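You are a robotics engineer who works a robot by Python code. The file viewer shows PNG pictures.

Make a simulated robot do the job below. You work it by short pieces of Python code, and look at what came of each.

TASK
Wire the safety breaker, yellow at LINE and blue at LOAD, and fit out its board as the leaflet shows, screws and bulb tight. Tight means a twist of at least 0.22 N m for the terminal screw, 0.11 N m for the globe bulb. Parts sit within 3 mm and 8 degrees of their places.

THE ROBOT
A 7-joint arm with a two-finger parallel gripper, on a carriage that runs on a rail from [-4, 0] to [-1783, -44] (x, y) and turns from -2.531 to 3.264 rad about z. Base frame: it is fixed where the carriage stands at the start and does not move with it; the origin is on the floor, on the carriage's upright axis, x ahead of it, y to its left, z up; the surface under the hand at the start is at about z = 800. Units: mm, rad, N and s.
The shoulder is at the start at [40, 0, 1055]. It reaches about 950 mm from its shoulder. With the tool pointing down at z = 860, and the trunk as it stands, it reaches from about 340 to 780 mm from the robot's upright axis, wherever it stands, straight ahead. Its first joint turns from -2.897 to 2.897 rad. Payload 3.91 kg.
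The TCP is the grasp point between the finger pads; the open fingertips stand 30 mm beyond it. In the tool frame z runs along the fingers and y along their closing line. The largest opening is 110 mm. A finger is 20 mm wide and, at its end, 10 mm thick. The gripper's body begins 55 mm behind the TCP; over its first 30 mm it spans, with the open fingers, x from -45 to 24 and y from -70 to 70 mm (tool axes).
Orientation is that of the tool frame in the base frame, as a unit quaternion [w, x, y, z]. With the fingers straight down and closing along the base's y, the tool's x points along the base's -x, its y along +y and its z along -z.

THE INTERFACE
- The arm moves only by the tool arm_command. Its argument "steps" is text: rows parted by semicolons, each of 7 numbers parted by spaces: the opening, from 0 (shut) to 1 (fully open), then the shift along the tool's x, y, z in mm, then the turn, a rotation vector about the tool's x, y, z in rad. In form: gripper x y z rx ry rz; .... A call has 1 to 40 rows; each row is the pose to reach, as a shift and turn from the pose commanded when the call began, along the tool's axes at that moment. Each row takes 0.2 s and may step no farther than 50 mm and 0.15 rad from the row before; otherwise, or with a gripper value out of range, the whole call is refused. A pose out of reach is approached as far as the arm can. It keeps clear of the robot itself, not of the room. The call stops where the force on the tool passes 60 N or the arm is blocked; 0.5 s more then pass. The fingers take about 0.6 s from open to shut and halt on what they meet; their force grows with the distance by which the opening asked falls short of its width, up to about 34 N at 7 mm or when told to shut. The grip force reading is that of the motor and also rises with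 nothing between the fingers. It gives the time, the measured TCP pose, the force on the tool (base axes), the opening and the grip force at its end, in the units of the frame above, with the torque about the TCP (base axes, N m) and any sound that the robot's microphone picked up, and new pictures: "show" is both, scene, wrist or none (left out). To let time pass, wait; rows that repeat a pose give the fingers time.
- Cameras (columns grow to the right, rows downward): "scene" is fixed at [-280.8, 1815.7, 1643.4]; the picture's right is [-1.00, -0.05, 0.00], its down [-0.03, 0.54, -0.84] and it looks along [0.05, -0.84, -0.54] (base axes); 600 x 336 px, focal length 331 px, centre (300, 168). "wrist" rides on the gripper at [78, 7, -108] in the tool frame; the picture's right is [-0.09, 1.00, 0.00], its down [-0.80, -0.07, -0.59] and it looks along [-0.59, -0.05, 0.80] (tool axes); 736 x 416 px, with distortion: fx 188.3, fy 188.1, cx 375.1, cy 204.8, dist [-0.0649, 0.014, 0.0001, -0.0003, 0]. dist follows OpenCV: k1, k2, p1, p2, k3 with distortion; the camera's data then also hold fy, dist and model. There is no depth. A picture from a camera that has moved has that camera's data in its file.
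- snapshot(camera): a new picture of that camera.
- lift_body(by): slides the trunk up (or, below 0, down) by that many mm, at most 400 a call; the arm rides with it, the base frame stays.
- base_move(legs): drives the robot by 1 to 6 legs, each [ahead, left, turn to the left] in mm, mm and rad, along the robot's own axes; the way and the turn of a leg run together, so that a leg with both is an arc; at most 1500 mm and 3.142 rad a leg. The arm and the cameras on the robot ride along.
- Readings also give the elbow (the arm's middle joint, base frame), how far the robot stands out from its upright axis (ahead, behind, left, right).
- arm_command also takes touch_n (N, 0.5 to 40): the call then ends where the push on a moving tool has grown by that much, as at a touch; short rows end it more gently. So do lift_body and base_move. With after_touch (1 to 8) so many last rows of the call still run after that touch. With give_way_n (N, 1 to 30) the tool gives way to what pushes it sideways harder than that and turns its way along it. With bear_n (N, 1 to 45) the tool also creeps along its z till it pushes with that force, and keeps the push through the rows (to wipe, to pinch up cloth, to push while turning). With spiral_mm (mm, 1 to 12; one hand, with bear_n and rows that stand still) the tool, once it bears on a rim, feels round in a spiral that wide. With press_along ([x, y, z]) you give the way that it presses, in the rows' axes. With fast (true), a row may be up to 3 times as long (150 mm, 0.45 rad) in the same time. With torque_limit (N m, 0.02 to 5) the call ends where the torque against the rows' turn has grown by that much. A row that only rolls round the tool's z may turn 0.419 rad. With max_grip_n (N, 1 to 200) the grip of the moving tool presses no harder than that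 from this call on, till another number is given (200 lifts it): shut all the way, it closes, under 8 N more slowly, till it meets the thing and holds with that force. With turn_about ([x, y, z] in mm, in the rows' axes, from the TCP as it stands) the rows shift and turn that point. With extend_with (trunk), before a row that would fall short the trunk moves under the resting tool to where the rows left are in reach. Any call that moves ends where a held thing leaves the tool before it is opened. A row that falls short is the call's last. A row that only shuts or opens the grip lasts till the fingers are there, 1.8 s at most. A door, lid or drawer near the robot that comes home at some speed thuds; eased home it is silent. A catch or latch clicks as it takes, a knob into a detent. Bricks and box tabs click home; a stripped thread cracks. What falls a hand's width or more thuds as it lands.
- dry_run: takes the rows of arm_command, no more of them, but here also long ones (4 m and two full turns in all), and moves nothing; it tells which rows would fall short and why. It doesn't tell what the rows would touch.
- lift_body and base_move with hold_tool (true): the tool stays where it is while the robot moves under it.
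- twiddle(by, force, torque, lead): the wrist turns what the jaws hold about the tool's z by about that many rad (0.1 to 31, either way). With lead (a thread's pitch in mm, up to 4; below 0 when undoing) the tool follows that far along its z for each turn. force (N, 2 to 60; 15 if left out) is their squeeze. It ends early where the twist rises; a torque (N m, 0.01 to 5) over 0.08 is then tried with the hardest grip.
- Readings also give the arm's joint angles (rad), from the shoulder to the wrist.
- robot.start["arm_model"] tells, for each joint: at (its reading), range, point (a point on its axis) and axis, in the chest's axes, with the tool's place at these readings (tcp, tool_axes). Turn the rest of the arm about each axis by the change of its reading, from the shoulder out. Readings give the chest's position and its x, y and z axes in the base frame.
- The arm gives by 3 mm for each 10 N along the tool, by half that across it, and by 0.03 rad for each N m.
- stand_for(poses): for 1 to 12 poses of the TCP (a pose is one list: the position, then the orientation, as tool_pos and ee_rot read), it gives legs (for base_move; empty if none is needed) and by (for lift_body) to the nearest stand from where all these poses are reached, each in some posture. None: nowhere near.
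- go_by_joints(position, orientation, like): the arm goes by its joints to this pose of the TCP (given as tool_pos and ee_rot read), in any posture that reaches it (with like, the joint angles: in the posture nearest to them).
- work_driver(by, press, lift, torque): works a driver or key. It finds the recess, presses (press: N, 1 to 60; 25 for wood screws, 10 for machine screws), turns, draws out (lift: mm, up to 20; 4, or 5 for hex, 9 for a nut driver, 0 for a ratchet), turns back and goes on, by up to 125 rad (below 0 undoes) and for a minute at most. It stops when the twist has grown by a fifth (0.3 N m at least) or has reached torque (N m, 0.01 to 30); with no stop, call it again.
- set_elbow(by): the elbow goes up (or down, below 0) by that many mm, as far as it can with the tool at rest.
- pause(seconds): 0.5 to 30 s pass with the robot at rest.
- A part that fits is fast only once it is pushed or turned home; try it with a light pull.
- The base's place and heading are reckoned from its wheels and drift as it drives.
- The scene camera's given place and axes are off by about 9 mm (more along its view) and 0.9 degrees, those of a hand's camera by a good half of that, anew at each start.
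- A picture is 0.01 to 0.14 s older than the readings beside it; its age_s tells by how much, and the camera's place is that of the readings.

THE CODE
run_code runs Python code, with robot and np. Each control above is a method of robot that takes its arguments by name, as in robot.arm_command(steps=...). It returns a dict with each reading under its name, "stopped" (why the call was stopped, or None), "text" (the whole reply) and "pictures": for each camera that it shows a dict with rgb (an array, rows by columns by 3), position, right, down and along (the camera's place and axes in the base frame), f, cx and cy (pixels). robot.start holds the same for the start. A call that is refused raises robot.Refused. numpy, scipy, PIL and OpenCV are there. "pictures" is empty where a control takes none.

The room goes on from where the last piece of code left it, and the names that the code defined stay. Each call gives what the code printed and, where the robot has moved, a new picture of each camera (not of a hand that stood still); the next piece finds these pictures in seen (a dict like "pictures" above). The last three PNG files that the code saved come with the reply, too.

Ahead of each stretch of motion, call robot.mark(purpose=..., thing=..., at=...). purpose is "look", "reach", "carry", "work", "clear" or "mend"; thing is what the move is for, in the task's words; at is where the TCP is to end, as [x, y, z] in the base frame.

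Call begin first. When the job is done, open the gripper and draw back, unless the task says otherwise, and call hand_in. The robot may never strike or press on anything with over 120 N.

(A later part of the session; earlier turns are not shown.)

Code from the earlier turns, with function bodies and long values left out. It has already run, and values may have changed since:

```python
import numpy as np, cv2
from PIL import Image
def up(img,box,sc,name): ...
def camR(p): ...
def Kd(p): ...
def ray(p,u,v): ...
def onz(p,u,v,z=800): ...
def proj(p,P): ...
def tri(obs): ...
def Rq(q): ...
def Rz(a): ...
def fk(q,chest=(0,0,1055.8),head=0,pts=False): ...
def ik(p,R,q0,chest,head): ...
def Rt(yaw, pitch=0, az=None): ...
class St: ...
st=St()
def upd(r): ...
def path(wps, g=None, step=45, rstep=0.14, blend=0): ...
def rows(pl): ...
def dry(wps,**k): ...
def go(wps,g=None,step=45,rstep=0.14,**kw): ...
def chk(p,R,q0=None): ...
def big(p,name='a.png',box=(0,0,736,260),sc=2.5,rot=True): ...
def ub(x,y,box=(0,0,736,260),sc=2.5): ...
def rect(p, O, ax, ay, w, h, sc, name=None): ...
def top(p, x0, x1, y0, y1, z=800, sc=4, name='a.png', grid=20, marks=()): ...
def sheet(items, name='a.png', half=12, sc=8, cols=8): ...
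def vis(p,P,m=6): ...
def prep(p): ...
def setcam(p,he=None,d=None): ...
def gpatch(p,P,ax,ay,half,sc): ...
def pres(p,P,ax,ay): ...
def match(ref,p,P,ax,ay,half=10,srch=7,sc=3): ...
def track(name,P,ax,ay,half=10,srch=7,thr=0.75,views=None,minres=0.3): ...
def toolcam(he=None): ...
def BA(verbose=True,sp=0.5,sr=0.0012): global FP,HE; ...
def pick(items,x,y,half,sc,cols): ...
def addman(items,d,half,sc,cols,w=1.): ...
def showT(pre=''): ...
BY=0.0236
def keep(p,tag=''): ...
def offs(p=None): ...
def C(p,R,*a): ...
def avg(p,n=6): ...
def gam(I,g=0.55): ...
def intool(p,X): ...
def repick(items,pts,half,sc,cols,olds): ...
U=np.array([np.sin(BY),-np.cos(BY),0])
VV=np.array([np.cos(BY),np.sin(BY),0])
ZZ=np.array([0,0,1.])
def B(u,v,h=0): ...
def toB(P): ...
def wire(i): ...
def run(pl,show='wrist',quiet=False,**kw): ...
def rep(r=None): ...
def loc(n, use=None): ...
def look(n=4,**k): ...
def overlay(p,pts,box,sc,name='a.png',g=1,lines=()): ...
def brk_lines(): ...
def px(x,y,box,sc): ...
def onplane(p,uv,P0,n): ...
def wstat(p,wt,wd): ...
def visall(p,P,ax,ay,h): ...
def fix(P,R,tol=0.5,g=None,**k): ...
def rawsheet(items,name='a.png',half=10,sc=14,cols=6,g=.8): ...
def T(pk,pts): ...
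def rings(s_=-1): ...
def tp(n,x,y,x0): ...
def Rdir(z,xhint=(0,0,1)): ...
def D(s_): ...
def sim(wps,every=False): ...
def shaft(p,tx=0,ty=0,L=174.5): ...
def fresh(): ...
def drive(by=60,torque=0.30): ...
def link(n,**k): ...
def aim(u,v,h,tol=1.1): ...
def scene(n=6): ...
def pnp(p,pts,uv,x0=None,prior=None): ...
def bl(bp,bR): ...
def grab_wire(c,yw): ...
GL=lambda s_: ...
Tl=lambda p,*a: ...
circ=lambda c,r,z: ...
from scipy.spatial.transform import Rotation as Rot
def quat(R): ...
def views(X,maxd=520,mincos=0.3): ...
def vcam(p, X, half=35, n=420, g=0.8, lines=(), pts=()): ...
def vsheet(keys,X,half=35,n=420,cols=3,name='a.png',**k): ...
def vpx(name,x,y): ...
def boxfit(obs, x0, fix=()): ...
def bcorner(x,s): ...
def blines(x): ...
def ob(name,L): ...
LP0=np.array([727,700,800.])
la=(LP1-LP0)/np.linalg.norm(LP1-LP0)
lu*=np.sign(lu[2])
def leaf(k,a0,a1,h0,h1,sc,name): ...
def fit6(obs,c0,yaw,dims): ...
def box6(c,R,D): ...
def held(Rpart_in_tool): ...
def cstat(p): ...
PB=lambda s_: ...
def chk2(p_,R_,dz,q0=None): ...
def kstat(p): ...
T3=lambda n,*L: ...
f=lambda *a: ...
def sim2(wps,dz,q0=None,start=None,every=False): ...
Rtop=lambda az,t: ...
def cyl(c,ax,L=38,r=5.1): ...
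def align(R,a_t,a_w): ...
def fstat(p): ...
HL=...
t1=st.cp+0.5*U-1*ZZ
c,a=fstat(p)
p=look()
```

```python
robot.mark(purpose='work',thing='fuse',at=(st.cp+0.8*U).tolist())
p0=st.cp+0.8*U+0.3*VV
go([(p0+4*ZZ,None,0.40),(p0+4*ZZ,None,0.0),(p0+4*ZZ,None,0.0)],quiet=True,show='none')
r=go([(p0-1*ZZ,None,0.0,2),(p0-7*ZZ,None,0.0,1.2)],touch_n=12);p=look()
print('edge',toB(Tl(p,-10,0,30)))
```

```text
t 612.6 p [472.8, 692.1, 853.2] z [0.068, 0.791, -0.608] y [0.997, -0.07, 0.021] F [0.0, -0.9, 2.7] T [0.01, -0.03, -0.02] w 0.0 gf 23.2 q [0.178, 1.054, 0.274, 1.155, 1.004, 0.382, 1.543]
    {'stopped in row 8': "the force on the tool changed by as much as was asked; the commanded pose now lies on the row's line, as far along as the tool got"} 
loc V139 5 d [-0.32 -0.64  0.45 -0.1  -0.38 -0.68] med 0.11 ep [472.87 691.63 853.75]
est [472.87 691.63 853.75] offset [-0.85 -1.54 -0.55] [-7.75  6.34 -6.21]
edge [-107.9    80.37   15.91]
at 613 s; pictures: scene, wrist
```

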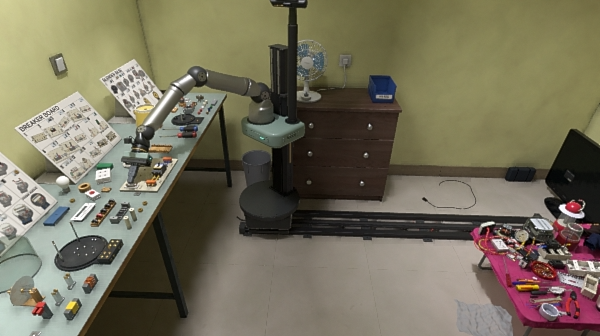

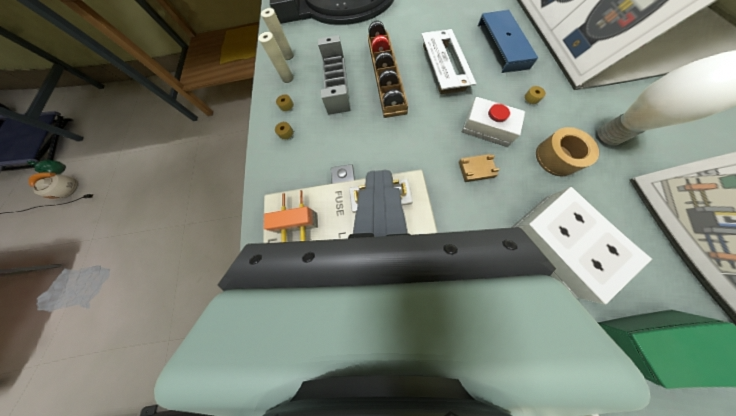

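```python
z1=st.cp.copy()
for d in(2.5,4.5):
    r=go([(z1-d*ZZ,None,0.0,1.2),(z1-d*ZZ,None,0.0),(z1-d*ZZ,None,0.0)]);p=look();print('edge',toB(Tl(p,-10,0,30)))
    if 'heard' in r or r['wrist_force'][2]>17: break
overlay(p,[],(335,155,425,225),14,'a.png',0.8,lines=cyl(B(-107.8,79.8,9.6),VV)[:2]+HL)
```

```text
t 613.7 p [473.8, 692.5, 853.8] z [0.064, 0.789, -0.611] y [0.998, -0.069, 0.015] F [-0.3, -1.1, 6.5] T [0.11, -0.02, 0.05] w 0.0 gf 23.3 q [0.173, 1.056, 0.262, 1.147, 0.998, 0.394, 1.559]
    {'mean force': [-0.11, -0.74, 6.61]} 
loc V140 4 d [ 0.43 -0.89 -0.62 -0.    0.05 -0.49] med 0.12 ep [473.51 691.24 853.91]
est [473.51 691.24 853.91] offset [-1.49 -1.16 -3.21] [-4.1   0.31 -6.48]
edge [-107.4    80.84   16.  ]
t 614.6 p [473.4, 692.2, 853.5] z [0.063, 0.79, -0.61] y [0.997, -0.069, 0.013] F [-1.4, -1.5, 10.6] T [0.12, 0.05, -0.02] w 0.0 gf 23.8 q [0.176, 1.056, 0.269, 1.15, 1.002, 0.393, 1.552]
    {'mean force': [-0.57, -1.09, 10.05]} 
loc V141 4 d [-0.05 -1.11 -0.66 -0.07  0.14 -0.5 ] med 0.13 ep [473.2  690.97 853.67]
est [473.2  690.97 853.67] offset [-1.19 -0.89 -4.97] [-6.4  -0.7  -7.05]
edge [-107.2    80.49   15.8 ]
at 615 s; pictures: scene, wrist, a.png
```

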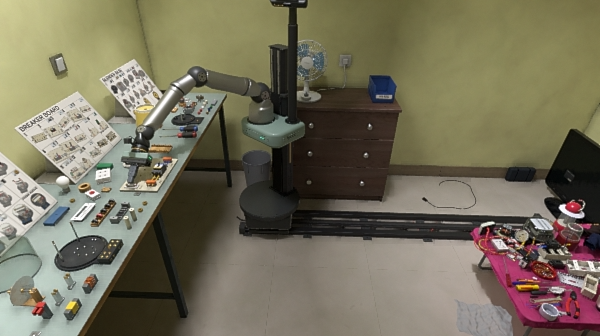

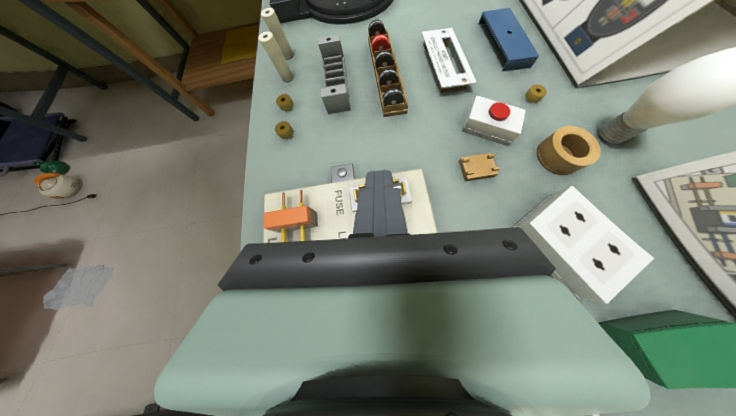

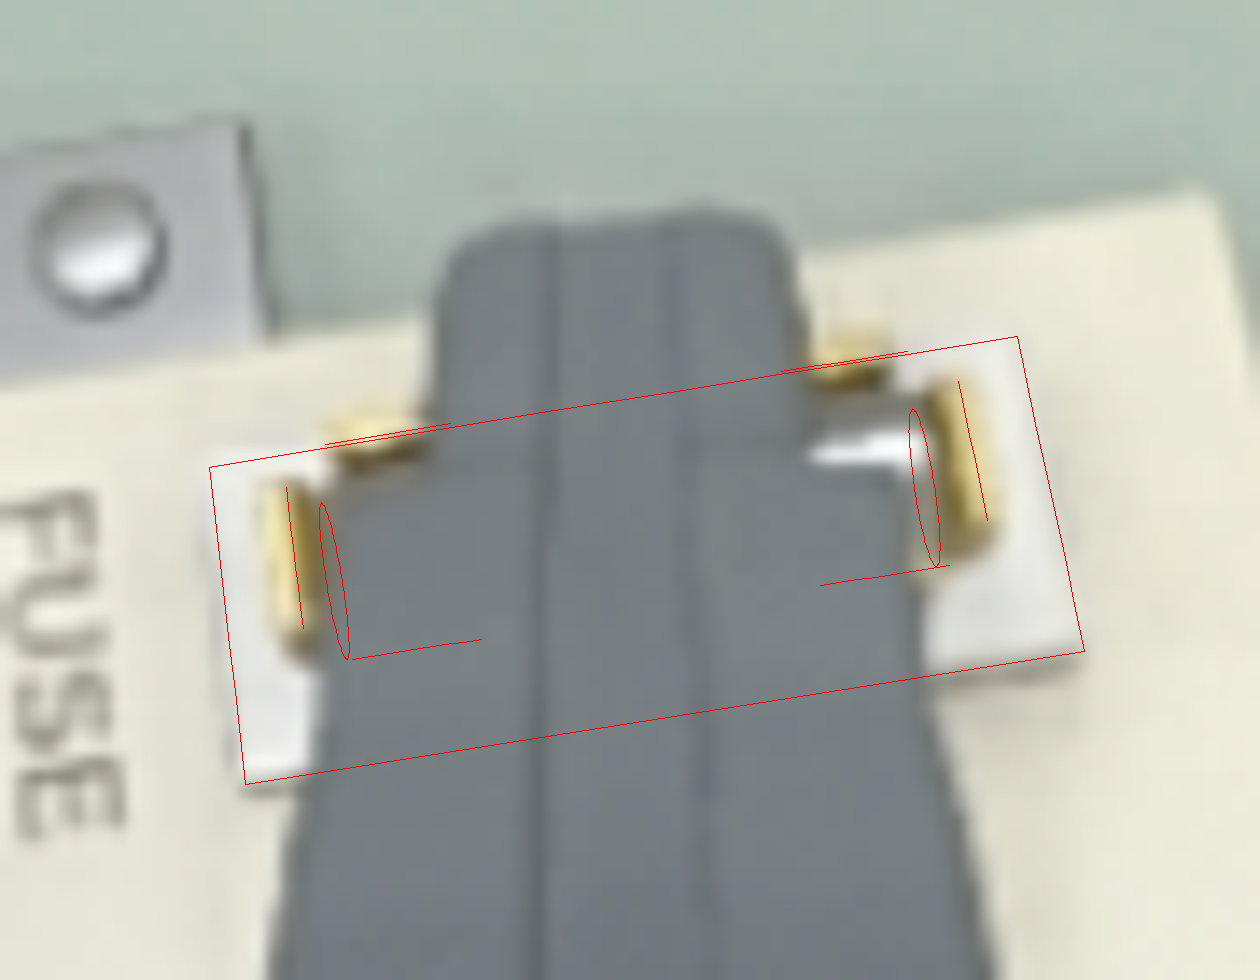

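```python
r=go([(z1-9.5*ZZ,None,0.0,1.2),(z1-9.5*ZZ,None,0.0),(z1-9.5*ZZ,None,0.0)]);p=look();print('edge',toB(Tl(p,-10,0,30)))
```

```text
t 616.1 p [473.5, 692.0, 853.3] z [0.067, 0.793, -0.606] y [0.997, -0.071, 0.017] F [-0.8, -1.9, 18.5] T [0.26, 0.04, 0.03] w 0.0 gf 24.0 q [0.185, 1.061, 0.283, 1.152, 1.009, 0.384, 1.534]
    {'mean force': [-1.17, -2.04, 18.12]} 
loc V142 4 d [-0.43 -0.56 -0.42 -0.01  0.16 -0.09] med 0.16 ep [473.28 690.93 853.23]
est [473.28 690.93 853.23] offset [-1.26 -0.85 -9.53] [-12.91   1.98  -6.31]
edge [-107.33   80.65   15.47]
at 616 s; pictures: scene, wrist
```

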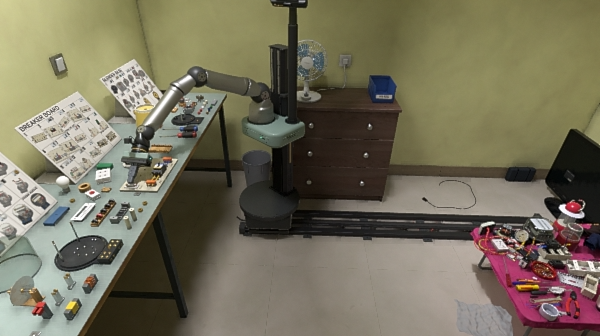

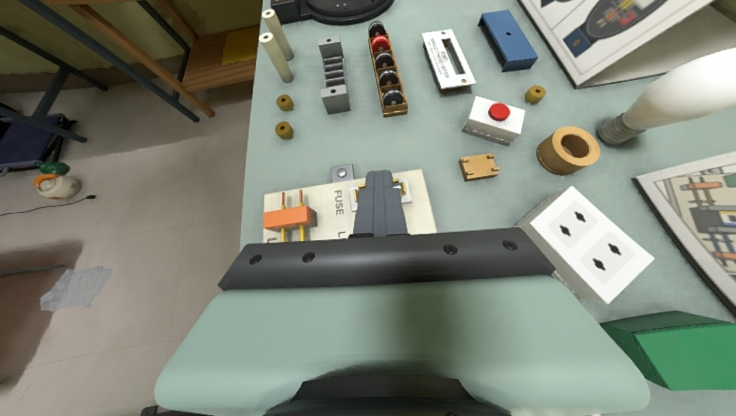

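```python
_upd=upd
def upd(r):
    if r.get('heard'): print('HEARD',r['heard'],'at',r['clock'])
    return _upd(r)
XG=(672,567,812)
print(views(XG,300))
vsheet(['V105','V116','V111','V137','V113','WD','V96','V99','V26'],XG,45,420,3,'a.png')
```

```text
[('WD', 278, 208, -126, 50), ('V113', 212, 203, -124, 34), ('V114', 202, 191, -124, 31), ('V115', 202, 191, -124, 31), ('V135', 279, 139, 156, 39), ('V136', 276, 133, 156, 38), ('V137', 274, 131, 157, 37), ('V138', 275, 131, 157, 37), ('V139', 274, 132, 157, 38), ('V140', 273, 131, 157, 38), ('V141', 273, 131, 157, 38), ('V142', 273, 130, 157, 38)]
at 616 s; pictures: a.png
```

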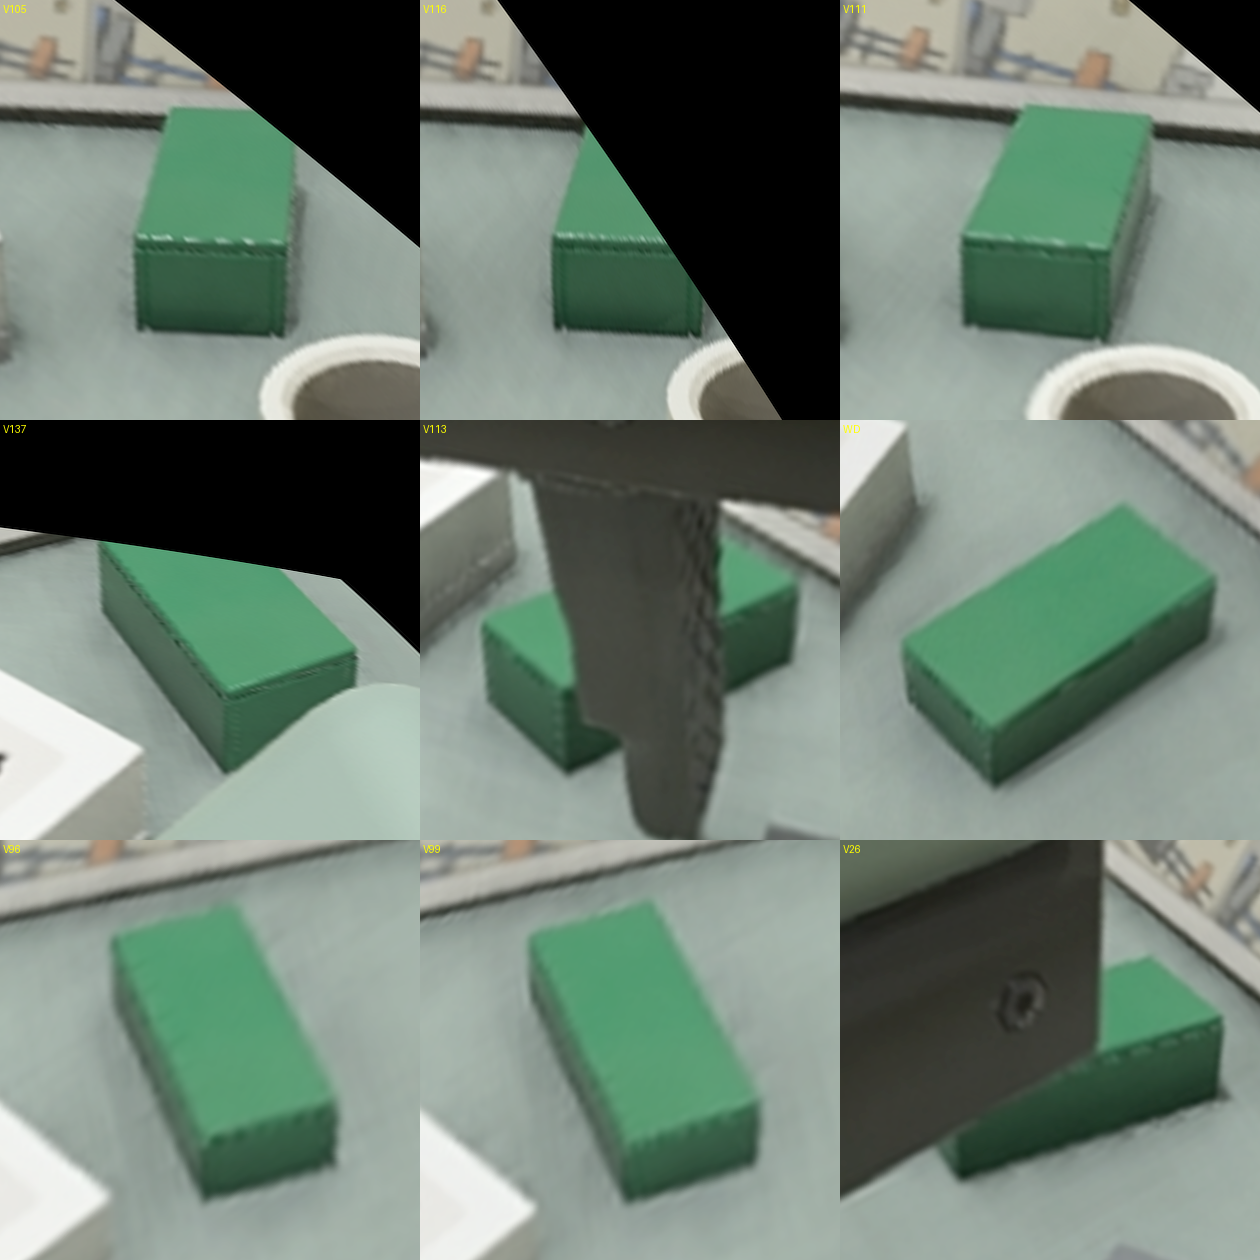

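```python
Q=[(1,1,1),(1,-1,1),(-1,-1,1),(-1,1,1)]
og=ob('a.png',list(zip([(1026,105),(1153,115),(1112,245),(962,236)],Q))+list(zip([(1124,502),(1217,578),(991,723),(901,643)],Q))+list(zip([(111,938),(236,901),(337,1100),(205,1139)],Q))+list(zip([(528,935),(654,900),(761,1098),(626,1143)],Q))+[((172,107),Q[0]),((289,241),Q[2]),((135,235),Q[3]),((137,331),(-1,1,0)),((284,337),(-1,-1,0)),((964,326),(-1,1,0)),((1108,339),(-1,-1,0)),((226,692),Q[3]),((358,653),Q[2]),((226,774),(-1,1,0)),((996,788),(-1,-1,0)),((1211,638),(1,-1,0)),((483,627),Q[3]),((568,688),Q[2]),((798,583),Q[1]),((569,773),(-1,-1,0)),((1223,1019),Q[1]),((1150,956),Q[0])])
G1=boxfit(og,(672,567,0,62,29,22,799.7),fix=(6,))
FC=B(-107.8,79.8,10.2)
zf=Rz(BY)@np.array([np.sin(0.52),np.sin(0.15),-np.cos(0.52)]);Rm=Rdir(zf,-VV);print(Rm)
# lowest corner (10,0,30) 3 mm under the fuse's middle, 4 mm to the near side
pm=FC-3.0*ZZ-4.0*VV-Rm@np.array([10,0,30.]);pm+=Rm[:,1]*((FC-pm)@Rm[:,1]);print(pm,Rm.T@(FC-pm))
for a in[(10,-5,30),(10,-18,30),(10,5,30),(10,18,30),(-10,8,30),(10,8,20)]: print(a,toB(pm+Rm@np.array(a,float)))
wps=[(z1+8*ZZ,None,0.0,8),(z1+[-3,3,25],None,0.15),(pm+22*ZZ,Rm,0.15),(pm+9*ZZ,Rm,0.15,10)]
sim(wps)
```

```text
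box [673.6 564.2] yaw 0.070 (4.0 deg) LWH [61.1 29.4 21.2] z0 799.7 res [0.2 0.3 0.9 0.2 0.1 0.3 1.4 0.9 0.7 0.7 0.6 0.8 0.1 0.3 0.5 0.4 0.4 0.8 0.7 0.5 0.2 0.3 0.5 0.2 0.9 0.3 0.4 0.7 2.  0.9 0.5 0.4 0.5 0.1]
[[-0.87 -0.02  0.49]
 [ 0.06  0.99  0.16]
 [-0.48  0.17 -0.86]]
[464.17 704.15 849.53] [ 5.06 -0.   29.39]
(10, -5, 30) [-103.37   75.8     6.44]
(10, -18, 30) [-90.56  75.8    4.23]
(10, 5, 30) [-113.23   75.8     8.13]
(10, 18, 30) [-126.04   75.8    10.34]
(-10, 8, 30) [-114.52   93.22   18.33]
(10, 8, 20) [-114.71   70.89   17.23]
[472.02 690.08 861.2 ] [0.17 1.04 0.25 1.16 1.   0.39 1.58] 0.0
[469.02 693.08 878.2 ] [0.14 1.01 0.22 1.16 0.98 0.41 1.62] 0.0
[464.17 704.15 871.53] [-0.32  1.22 -0.42  0.62  0.01  0.94  1.15] 0.0
[464.17 704.15 858.53] [-0.32  1.24 -0.42  0.63  0.01  0.92  1.16] 0.0
worst 0.0 rows 21
at 616 s; pictures: none, as the robot has not moved
```

```python
FC=B(-107.8,79.9,10.3)
zf=Rz(BY)@np.array([np.sin(0.54),np.sin(0.11),-np.cos(0.54)]);Rm=Rdir(zf,-VV)
pm=FC-2.5*ZZ-3.6*VV-Rm@np.array([10,0,30.]);pm+=Rm[:,1]*((FC-pm)@Rm[:,1]);print(pm,Rm.T@(FC-pm))
robot.mark(purpose='work',thing='fuse',at=pm.tolist())
st.op=np.array([0.5,-1.2,0.5]);st.oR=np.eye(3)
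wps=[(z1+6*ZZ,None,0.0,8),(z1+[-3,3,25],None,0.15),C(pm+24*ZZ,Rm,0.15),C(pm+12*ZZ,Rm,0.15,10)]
sim(wps);go(wps);p=look();print(intool(p,FC),toB(Tl(p,10,0,30)))
overlay(p,[FC],(335,140,425,220),14,'a.png',0.7,lines=cyl(FC,VV)[:2]+HL)
```

```text
[463.94 705.3  850.14] [ 5.64 -0.   29.71]
[472.02 690.08 859.2 ] [0.17 1.04 0.25 1.16 1.   0.39 1.57] 0.0
[469.02 693.08 878.2 ] [0.14 1.01 0.22 1.16 0.98 0.41 1.62] 0.0
[464.44 704.1  874.64] [-0.32  1.26 -0.44  0.55 -0.    1.01  1.15] 0.0
[464.44 704.1  862.64] [-0.32  1.27 -0.45  0.56 -0.    0.99  1.16] 0.0
worst 0.0 rows 20
t 620.6 p [466.1, 704.5, 862.2] z [0.51, 0.118, -0.852] y [-0.027, 0.992, 0.121] F [-0.1, -0.2, -0.6] T [0.0, -0.03, 0.03] w 15.9 gf 0.2 q [-0.318, 1.272, -0.438, 0.55, -0.01, 0.991, 1.154]
loc V143 3 d [-0.36  0.17 -0.09 -0.03  0.08  0.04] med 0.09 ep [465.08 705.07 861.36]
est [465.08 705.07 861.36] offset [-0.64 -0.97  1.28] [ 4.61  1.88 -4.4 ]
[12.37 -1.02 38.71] [-107.74   77.47   19.05]
at 621 s; pictures: scene, wrist, a.png
```

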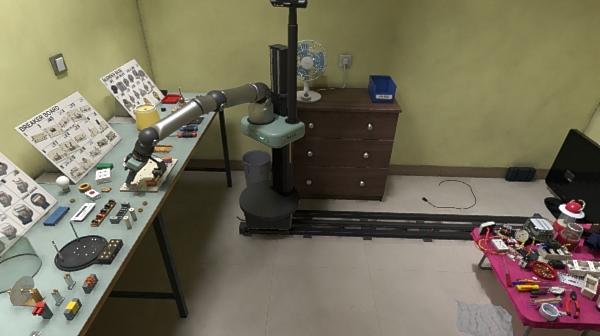

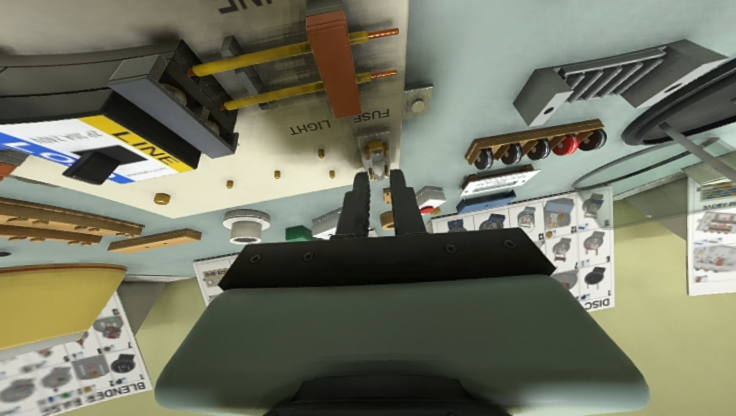

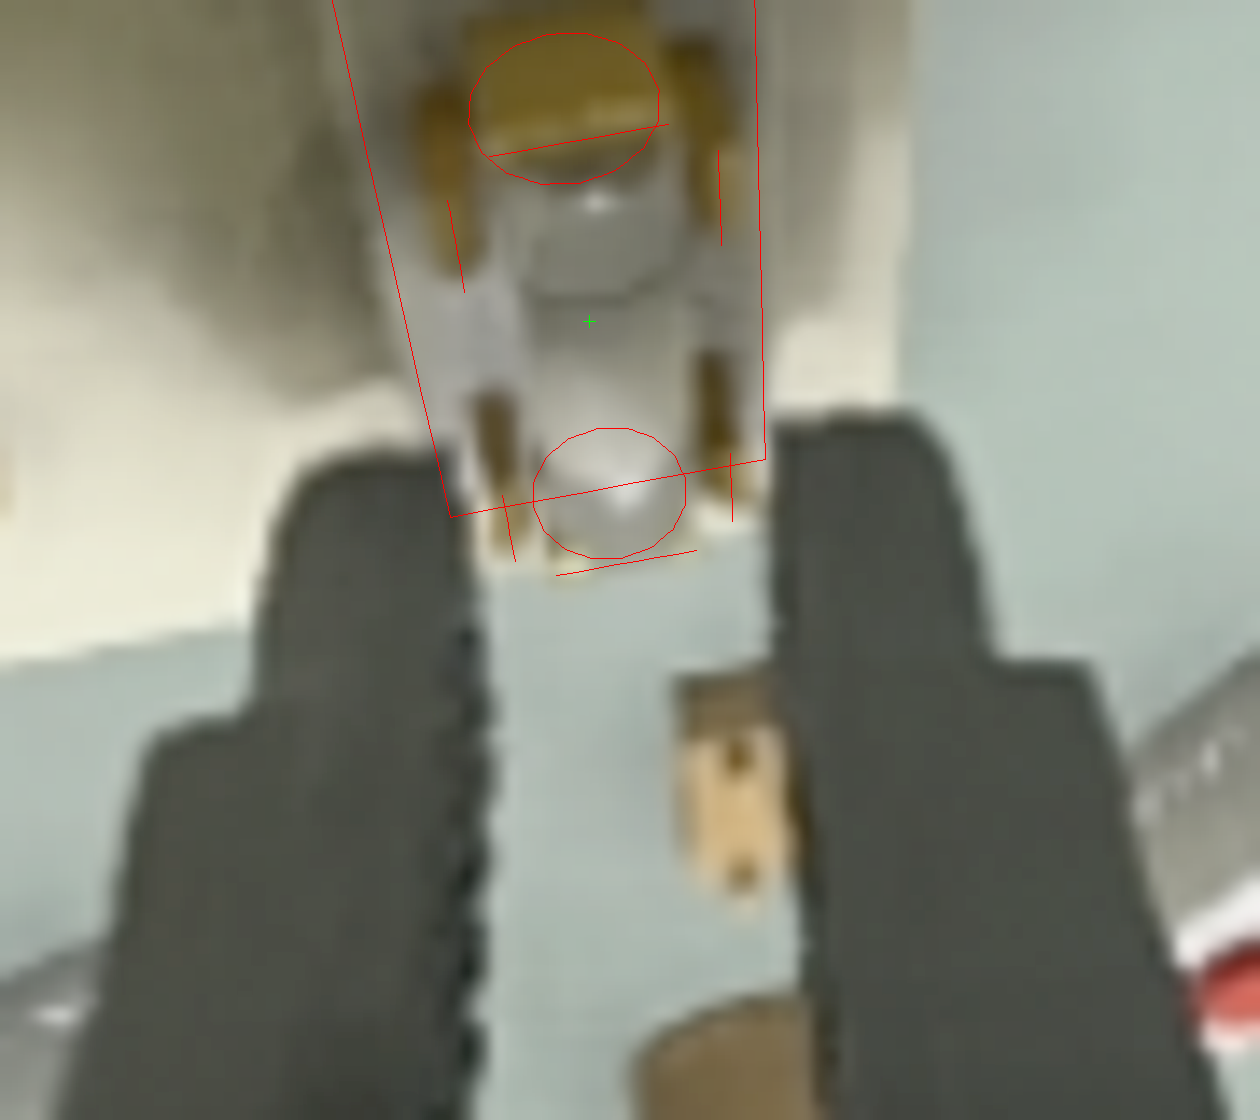

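```python
t1=st.cp-1.3*VV-0.2*U-3*ZZ
r=go([(t1,None,0.15,4),(t1-8*ZZ,None,0.15,2)],touch_n=3);p=look();print(r['stopped'],intool(p,FC),toB(Tl(p,10,0,30)))
if not r['stopped']:
    go([(st.cp,None,0.0)],max_grip_n=20);z0=st.cp.copy()
    go([(z0-4*ZZ,None,0.0,1.0)],touch_n=8);p=look();print(toB(Tl(p,10,0,30)))
overlay(p,[FC],(335,140,425,220),14,'a.png',0.7,lines=cyl(FC,VV)[:2]+HL)
```

```text
t 621.9 p [462.9, 706.6, 850.7] z [0.507, 0.118, -0.854] y [-0.029, 0.992, 0.12] F [0.1, 0.5, 0.0] T [-0.03, -0.01, 0.02] w 15.9 gf 0.1 q [-0.323, 1.283, -0.44, 0.562, -0.012, 0.972, 1.164]
loc V144 3 d [ 0.45 -0.28  0.28 -0.05 -0.05  0.04] med 0.04 ep [462.93 706.1  850.75]
est [462.93 706.1  850.75] offset [ 0.2  -1.83  0.89] [ 5.5   0.03 -5.34]
None [ 5.03 -0.79 30.65] [-108.8    75.29    8.43]
t 623.1 p [463.3, 706.7, 851.0] z [0.507, 0.12, -0.854] y [-0.029, 0.992, 0.122] F [0.6, 0.0, -0.9] T [-0.01, 0.01, -0.01] w 8.5 gf 24.6 q [-0.323, 1.285, -0.44, 0.557, -0.012, 0.976, 1.164]
    {'mean force': [-0.14, 0.2, -0.03]} 
t 624.2 p [463.2, 706.2, 850.7] z [0.512, 0.123, -0.85] y [-0.029, 0.992, 0.127] F [0.5, -0.9, 6.1] T [-0.03, -0.01, -0.03] w 8.4 gf 24.6 q [-0.325, 1.281, -0.442, 0.567, -0.012, 0.965, 1.166]
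loc V145 3 d [ 0.06 -0.23  0.25 -0.09  0.02  0.05] med 0.05 ep [463.3  705.55 850.68]
est [463.3  705.55 850.68] offset [-0.17 -1.28 -3.05] [ 0.77  4.23 -5.61]
[-108.39   75.78    8.41]
at 624 s; pictures: scene, wrist, a.png
```

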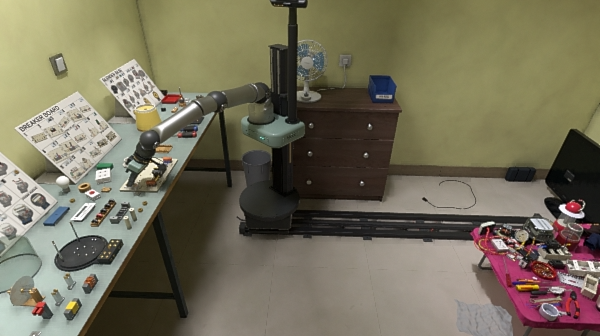

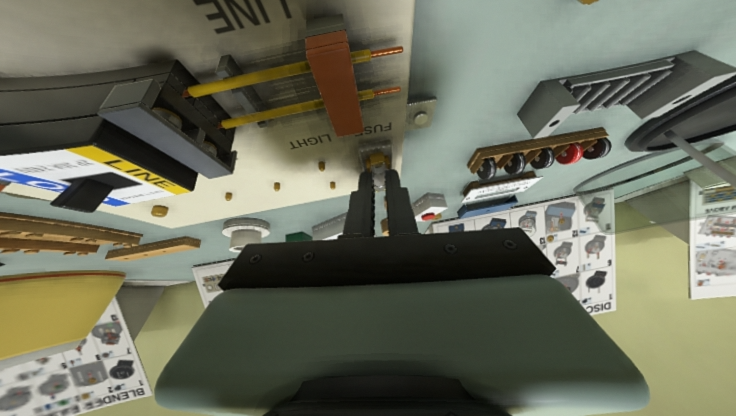

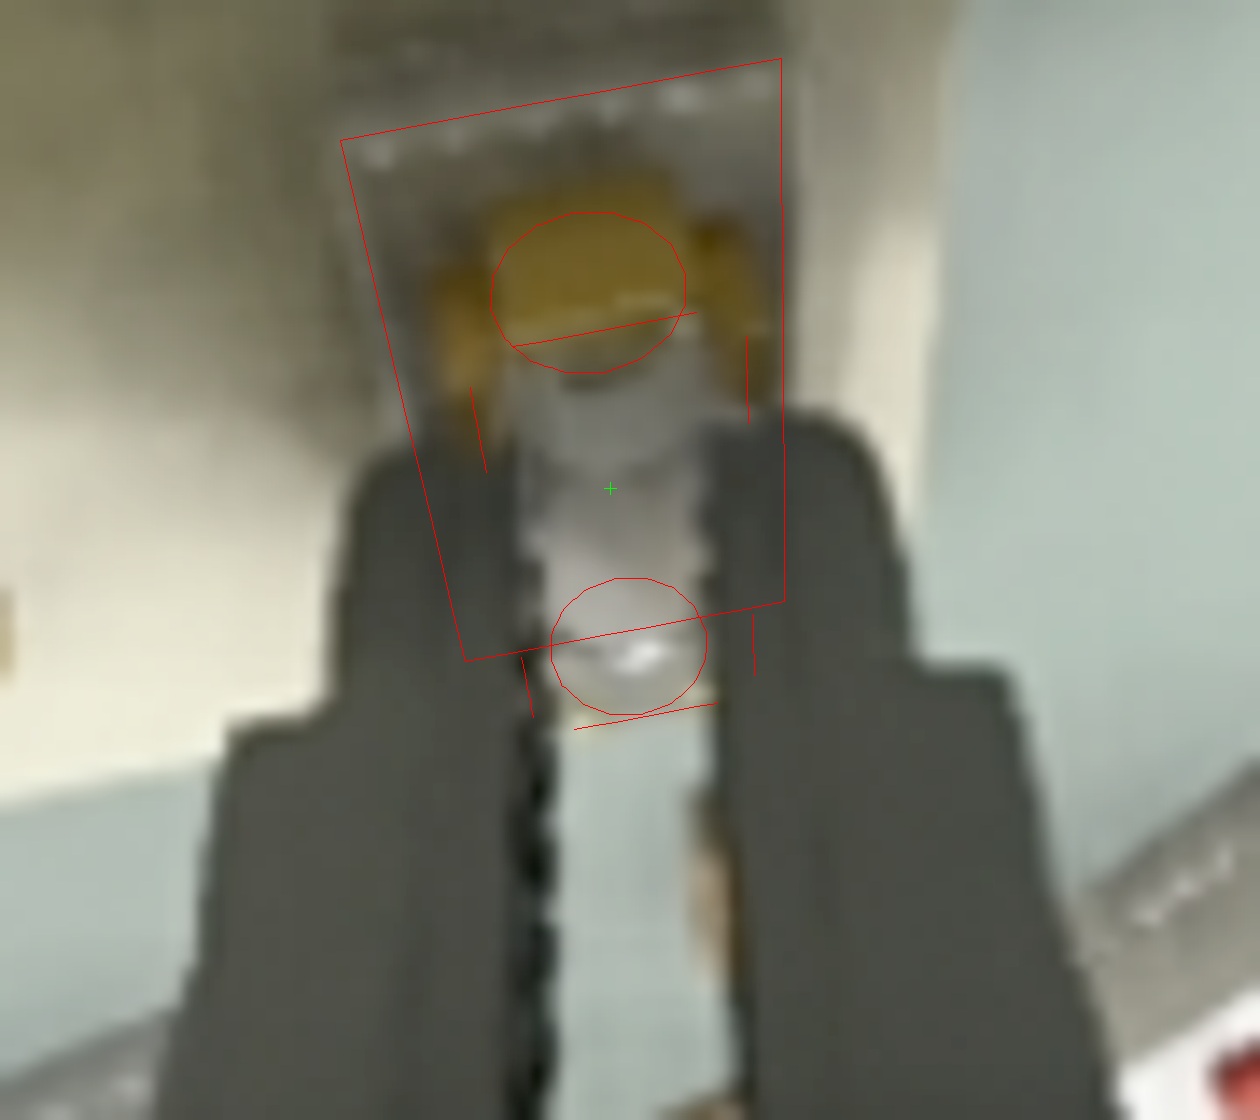

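```python
r=go([(z0+2*ZZ,None,0.0,2),(z0+2*ZZ,None,0.0),(z0+2*ZZ,None,0.0)]);p=look();print(toB(Tl(p,10,0,30)))
overlay(p,[FC],(335,140,425,220),14,'a.png',0.7,lines=cyl(FC,VV)[:2]+HL)
```

```text
t 625.3 p [464.1, 706.0, 852.4] z [0.507, 0.12, -0.854] y [-0.027, 0.992, 0.123] F [-0.5, -0.5, -0.2] T [0.03, 0.03, 0.0] w 8.4 gf 25.0 q [-0.325, 1.278, -0.44, 0.567, -0.012, 0.972, 1.162]
    {'mean force': [0.4, 0.19, -0.33]} 
loc V146 3 d [-0.18 -0.27 -0.15 -0.05  0.02  0.02] med 0.04 ep [463.35 705.41 852.83]
est [463.35 705.41 852.83] offset [-0.22 -1.14  0.81] [ 3.82  0.01 -4.5 ]
[-108.15   75.7    10.52]
at 625 s; pictures: scene, wrist, a.png
```

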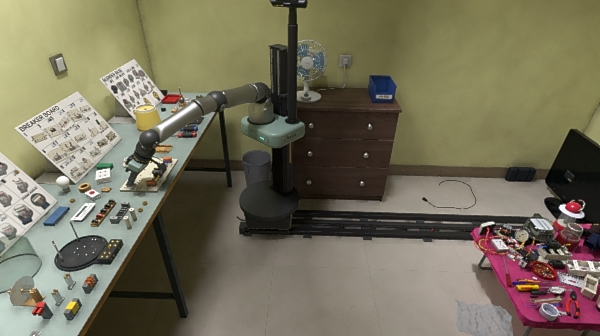

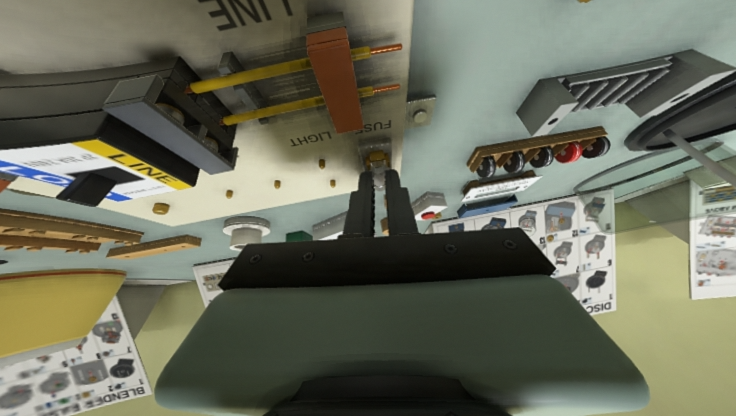

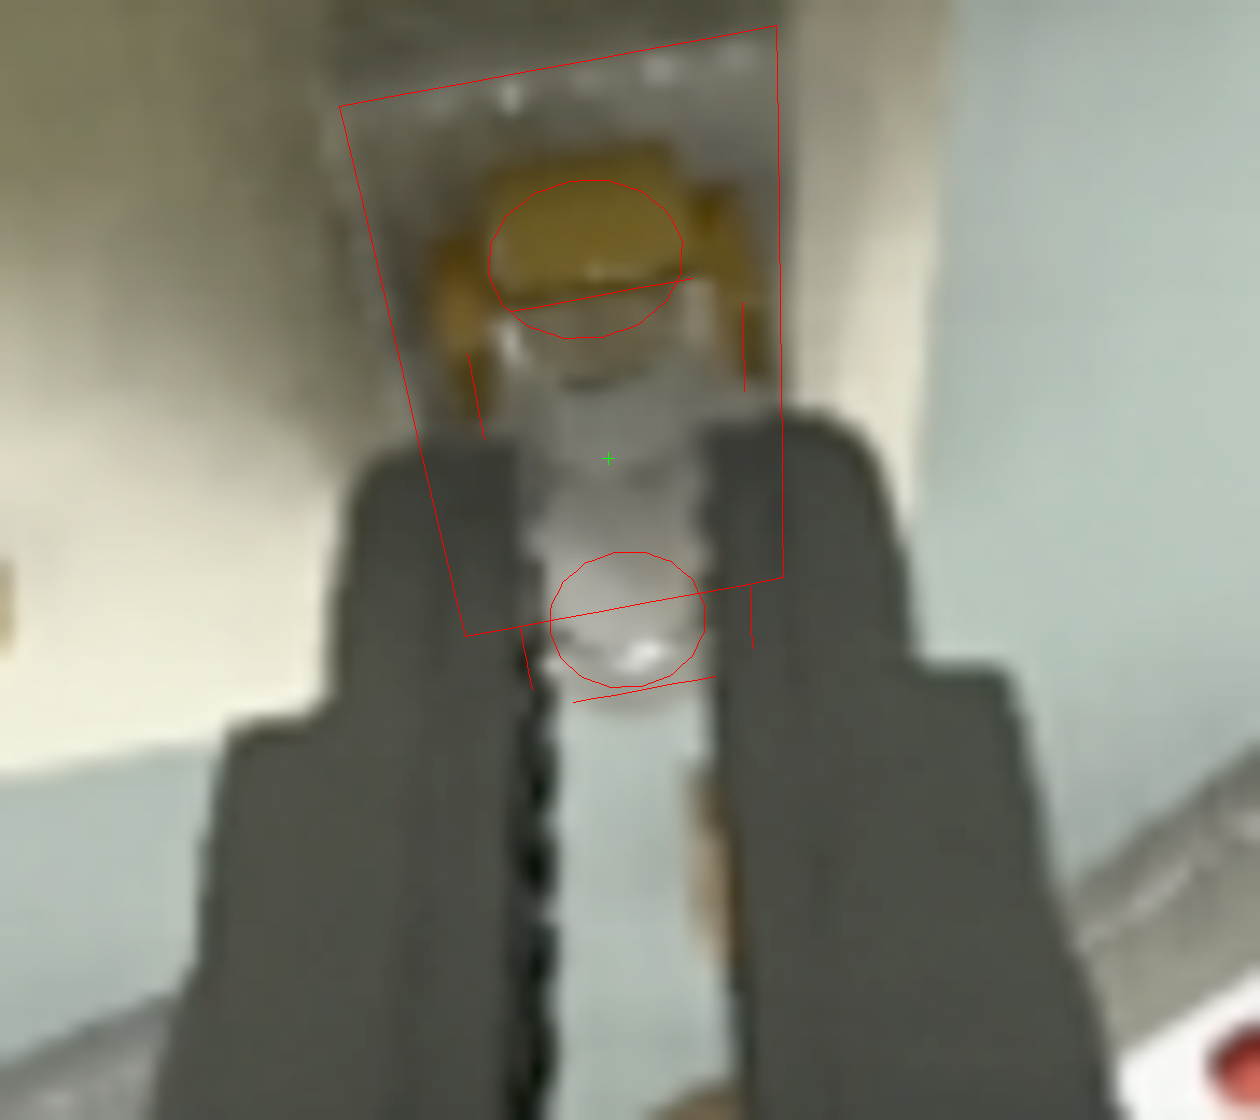

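```python
ims=[]
for k in('WC','WB','V125','V104','V90','V94'):
    im=leaf(k,165,345,85,200,3.5,None);ims.append(Image.fromarray(im))
S=Image.new('RGB',(ims[0].width*2,ims[0].height*3))
for i,I in enumerate(ims): S.paste(I,(i%2*I.width,i//2*I.height))
S.save('a.png')
vs=views(LP0+la*290+lu*140,700,0.2);vs.sort(key=lambda t:t[2]/np.sqrt(t[1]/max(t[2],1)));print(vs[:12])
```

```text
[('V58', 345, 149, -152, -3), ('V66', 322, 148, -150, -3), ('V67', 322, 148, -150, -3), ('V57', 347, 154, -153, 0), ('V65', 318, 152, -150, 0), ('V9', 378, 163, -152, -2), ('V10', 378, 164, -152, -2), ('V8', 378, 171, -152, 0), ('WJ', 401, 179, -153, 1), ('WE', 456, 209, 153, 9), ('V94', 506, 225, 169, 25), ('V99', 505, 259, 150, 24)]
at 625 s; pictures: a.png
```

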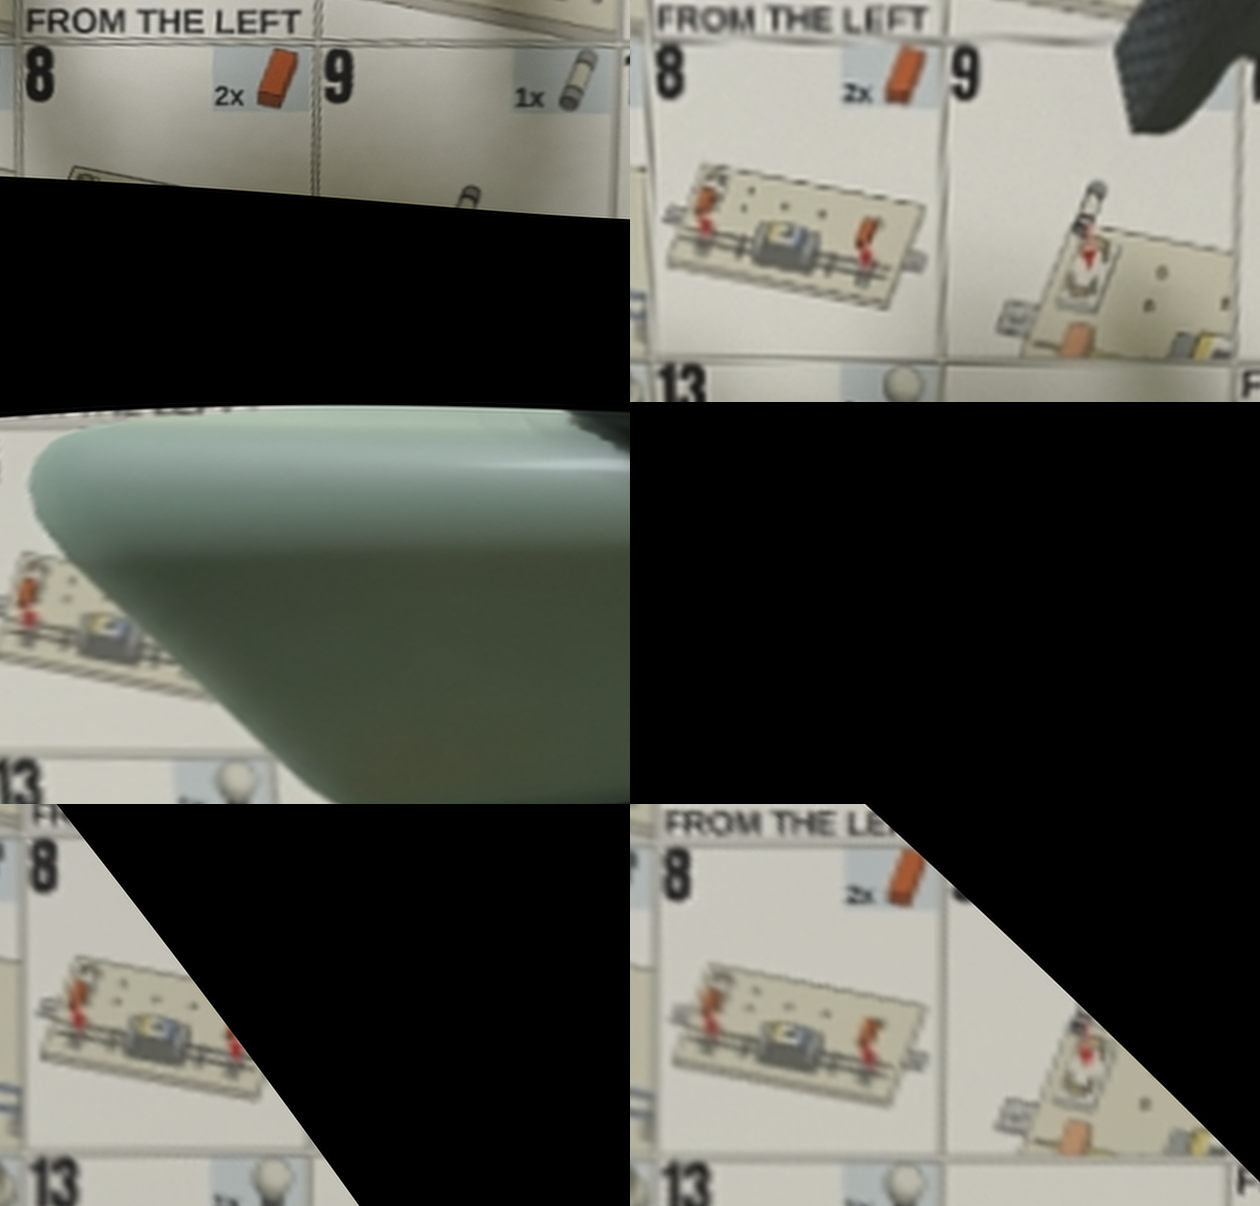

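```python
fcw=st.cp+st.cR@intool(p,FC+2*ZZ);dR=Rot.from_rotvec(VV*0.14).as_matrix()
p1=fcw+dR@(st.cp-fcw);R1_=dR@st.cR
r=go([(p1,R1_,0.0,5),(p1-8*ZZ,R1_,0.0,1.5)],touch_n=9);p=look();print(toB(Tl(p,10,0,30)),toB(Tl(p,10,-11,30)))
overlay(p,[FC],(335,140,425,220),14,'a.png',0.7,lines=cyl(FC,VV)[:2]+HL)
```

```text
t 627.4 p [462.2, 702.7, 850.6] z [0.508, 0.239, -0.827] y [-0.027, 0.965, 0.262] F [1.2, 0.6, 2.4] T [-0.01, -0.05, 0.01] w 8.4 gf 24.4 q [-0.356, 1.161, -0.428, 0.841, 0.016, 0.702, 1.196]
    {'stopped in row 7': "the force on the tool changed by as much as was asked; the commanded pose now lies on the row's line, as far along as the tool got"} 
loc V147 3 d [ 0.54 -0.34  0.22 -0.15 -0.07  0.13] med 0.07 ep [462.94 701.57 850.68]
est [462.94 701.57 850.68] offset [ 0.29 -1.28 -0.08] [ 2.1   4.54 -3.72]
[-108.6    75.32    9.24] [-97.98  75.37   6.36]
at 627 s; pictures: scene, wrist, a.png
```

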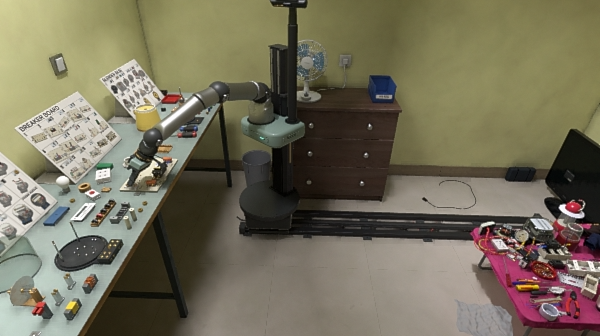

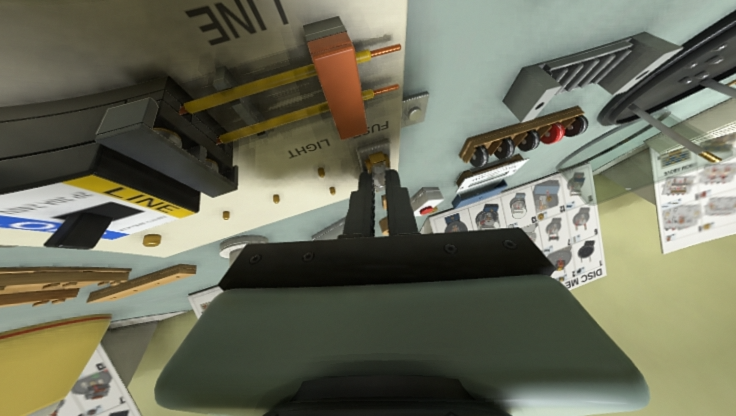

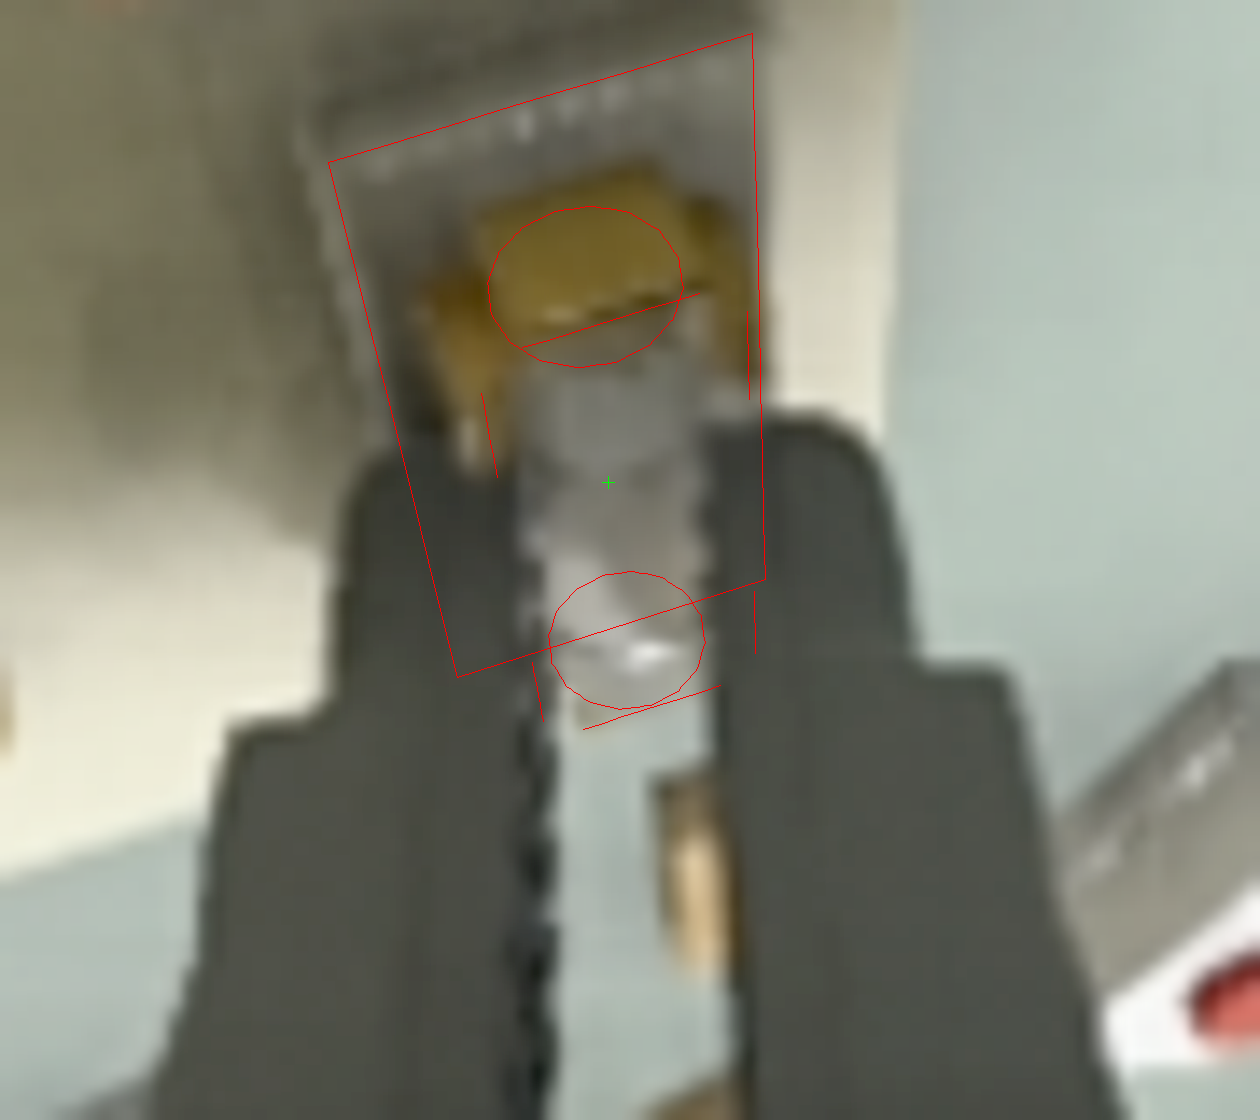

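```python
p0=st.cp+0.8*ZZ
robot.mark(purpose='clear',thing='fuse',at=(p0+40*ZZ).tolist())
go([(p0,None,0.0),(p0,None,0.13),(p0+[0,0,10],None,0.13,6),(p0+[4,-4,45],None,0.38)],max_grip_n=200,quiet=True);p=look()
overlay(p,[FC],(335,90,425,170),12,'b.png',0.7,lines=cyl(FC,VV)[:2]+HL)
XL=(582,527,818);print(views(XL,230))
vsheet(['V113','V114','V111','V105','V79','V96'],XL,42,420,3,'a.png')
```

```text
loc V148 7 d [-0.51  0.29 -0.05  1.58 -0.03 -0.82] med 0.11 ep [467.75 698.47 895.33]
est [467.75 698.47 895.33] offset [-0.52 -2.19  1.07] [ 1.51 -2.39 -3.63]
[('V72', 213, 146, -90, 37), ('V73', 203, 135, -90, 35), ('V74', 213, 148, -90, 39), ('V113', 155, 122, -94, 47), ('V114', 143, 110, -94, 43), ('V115', 143, 110, -94, 43)]
at 629 s; pictures: scene, wrist, b.png, a.png
```

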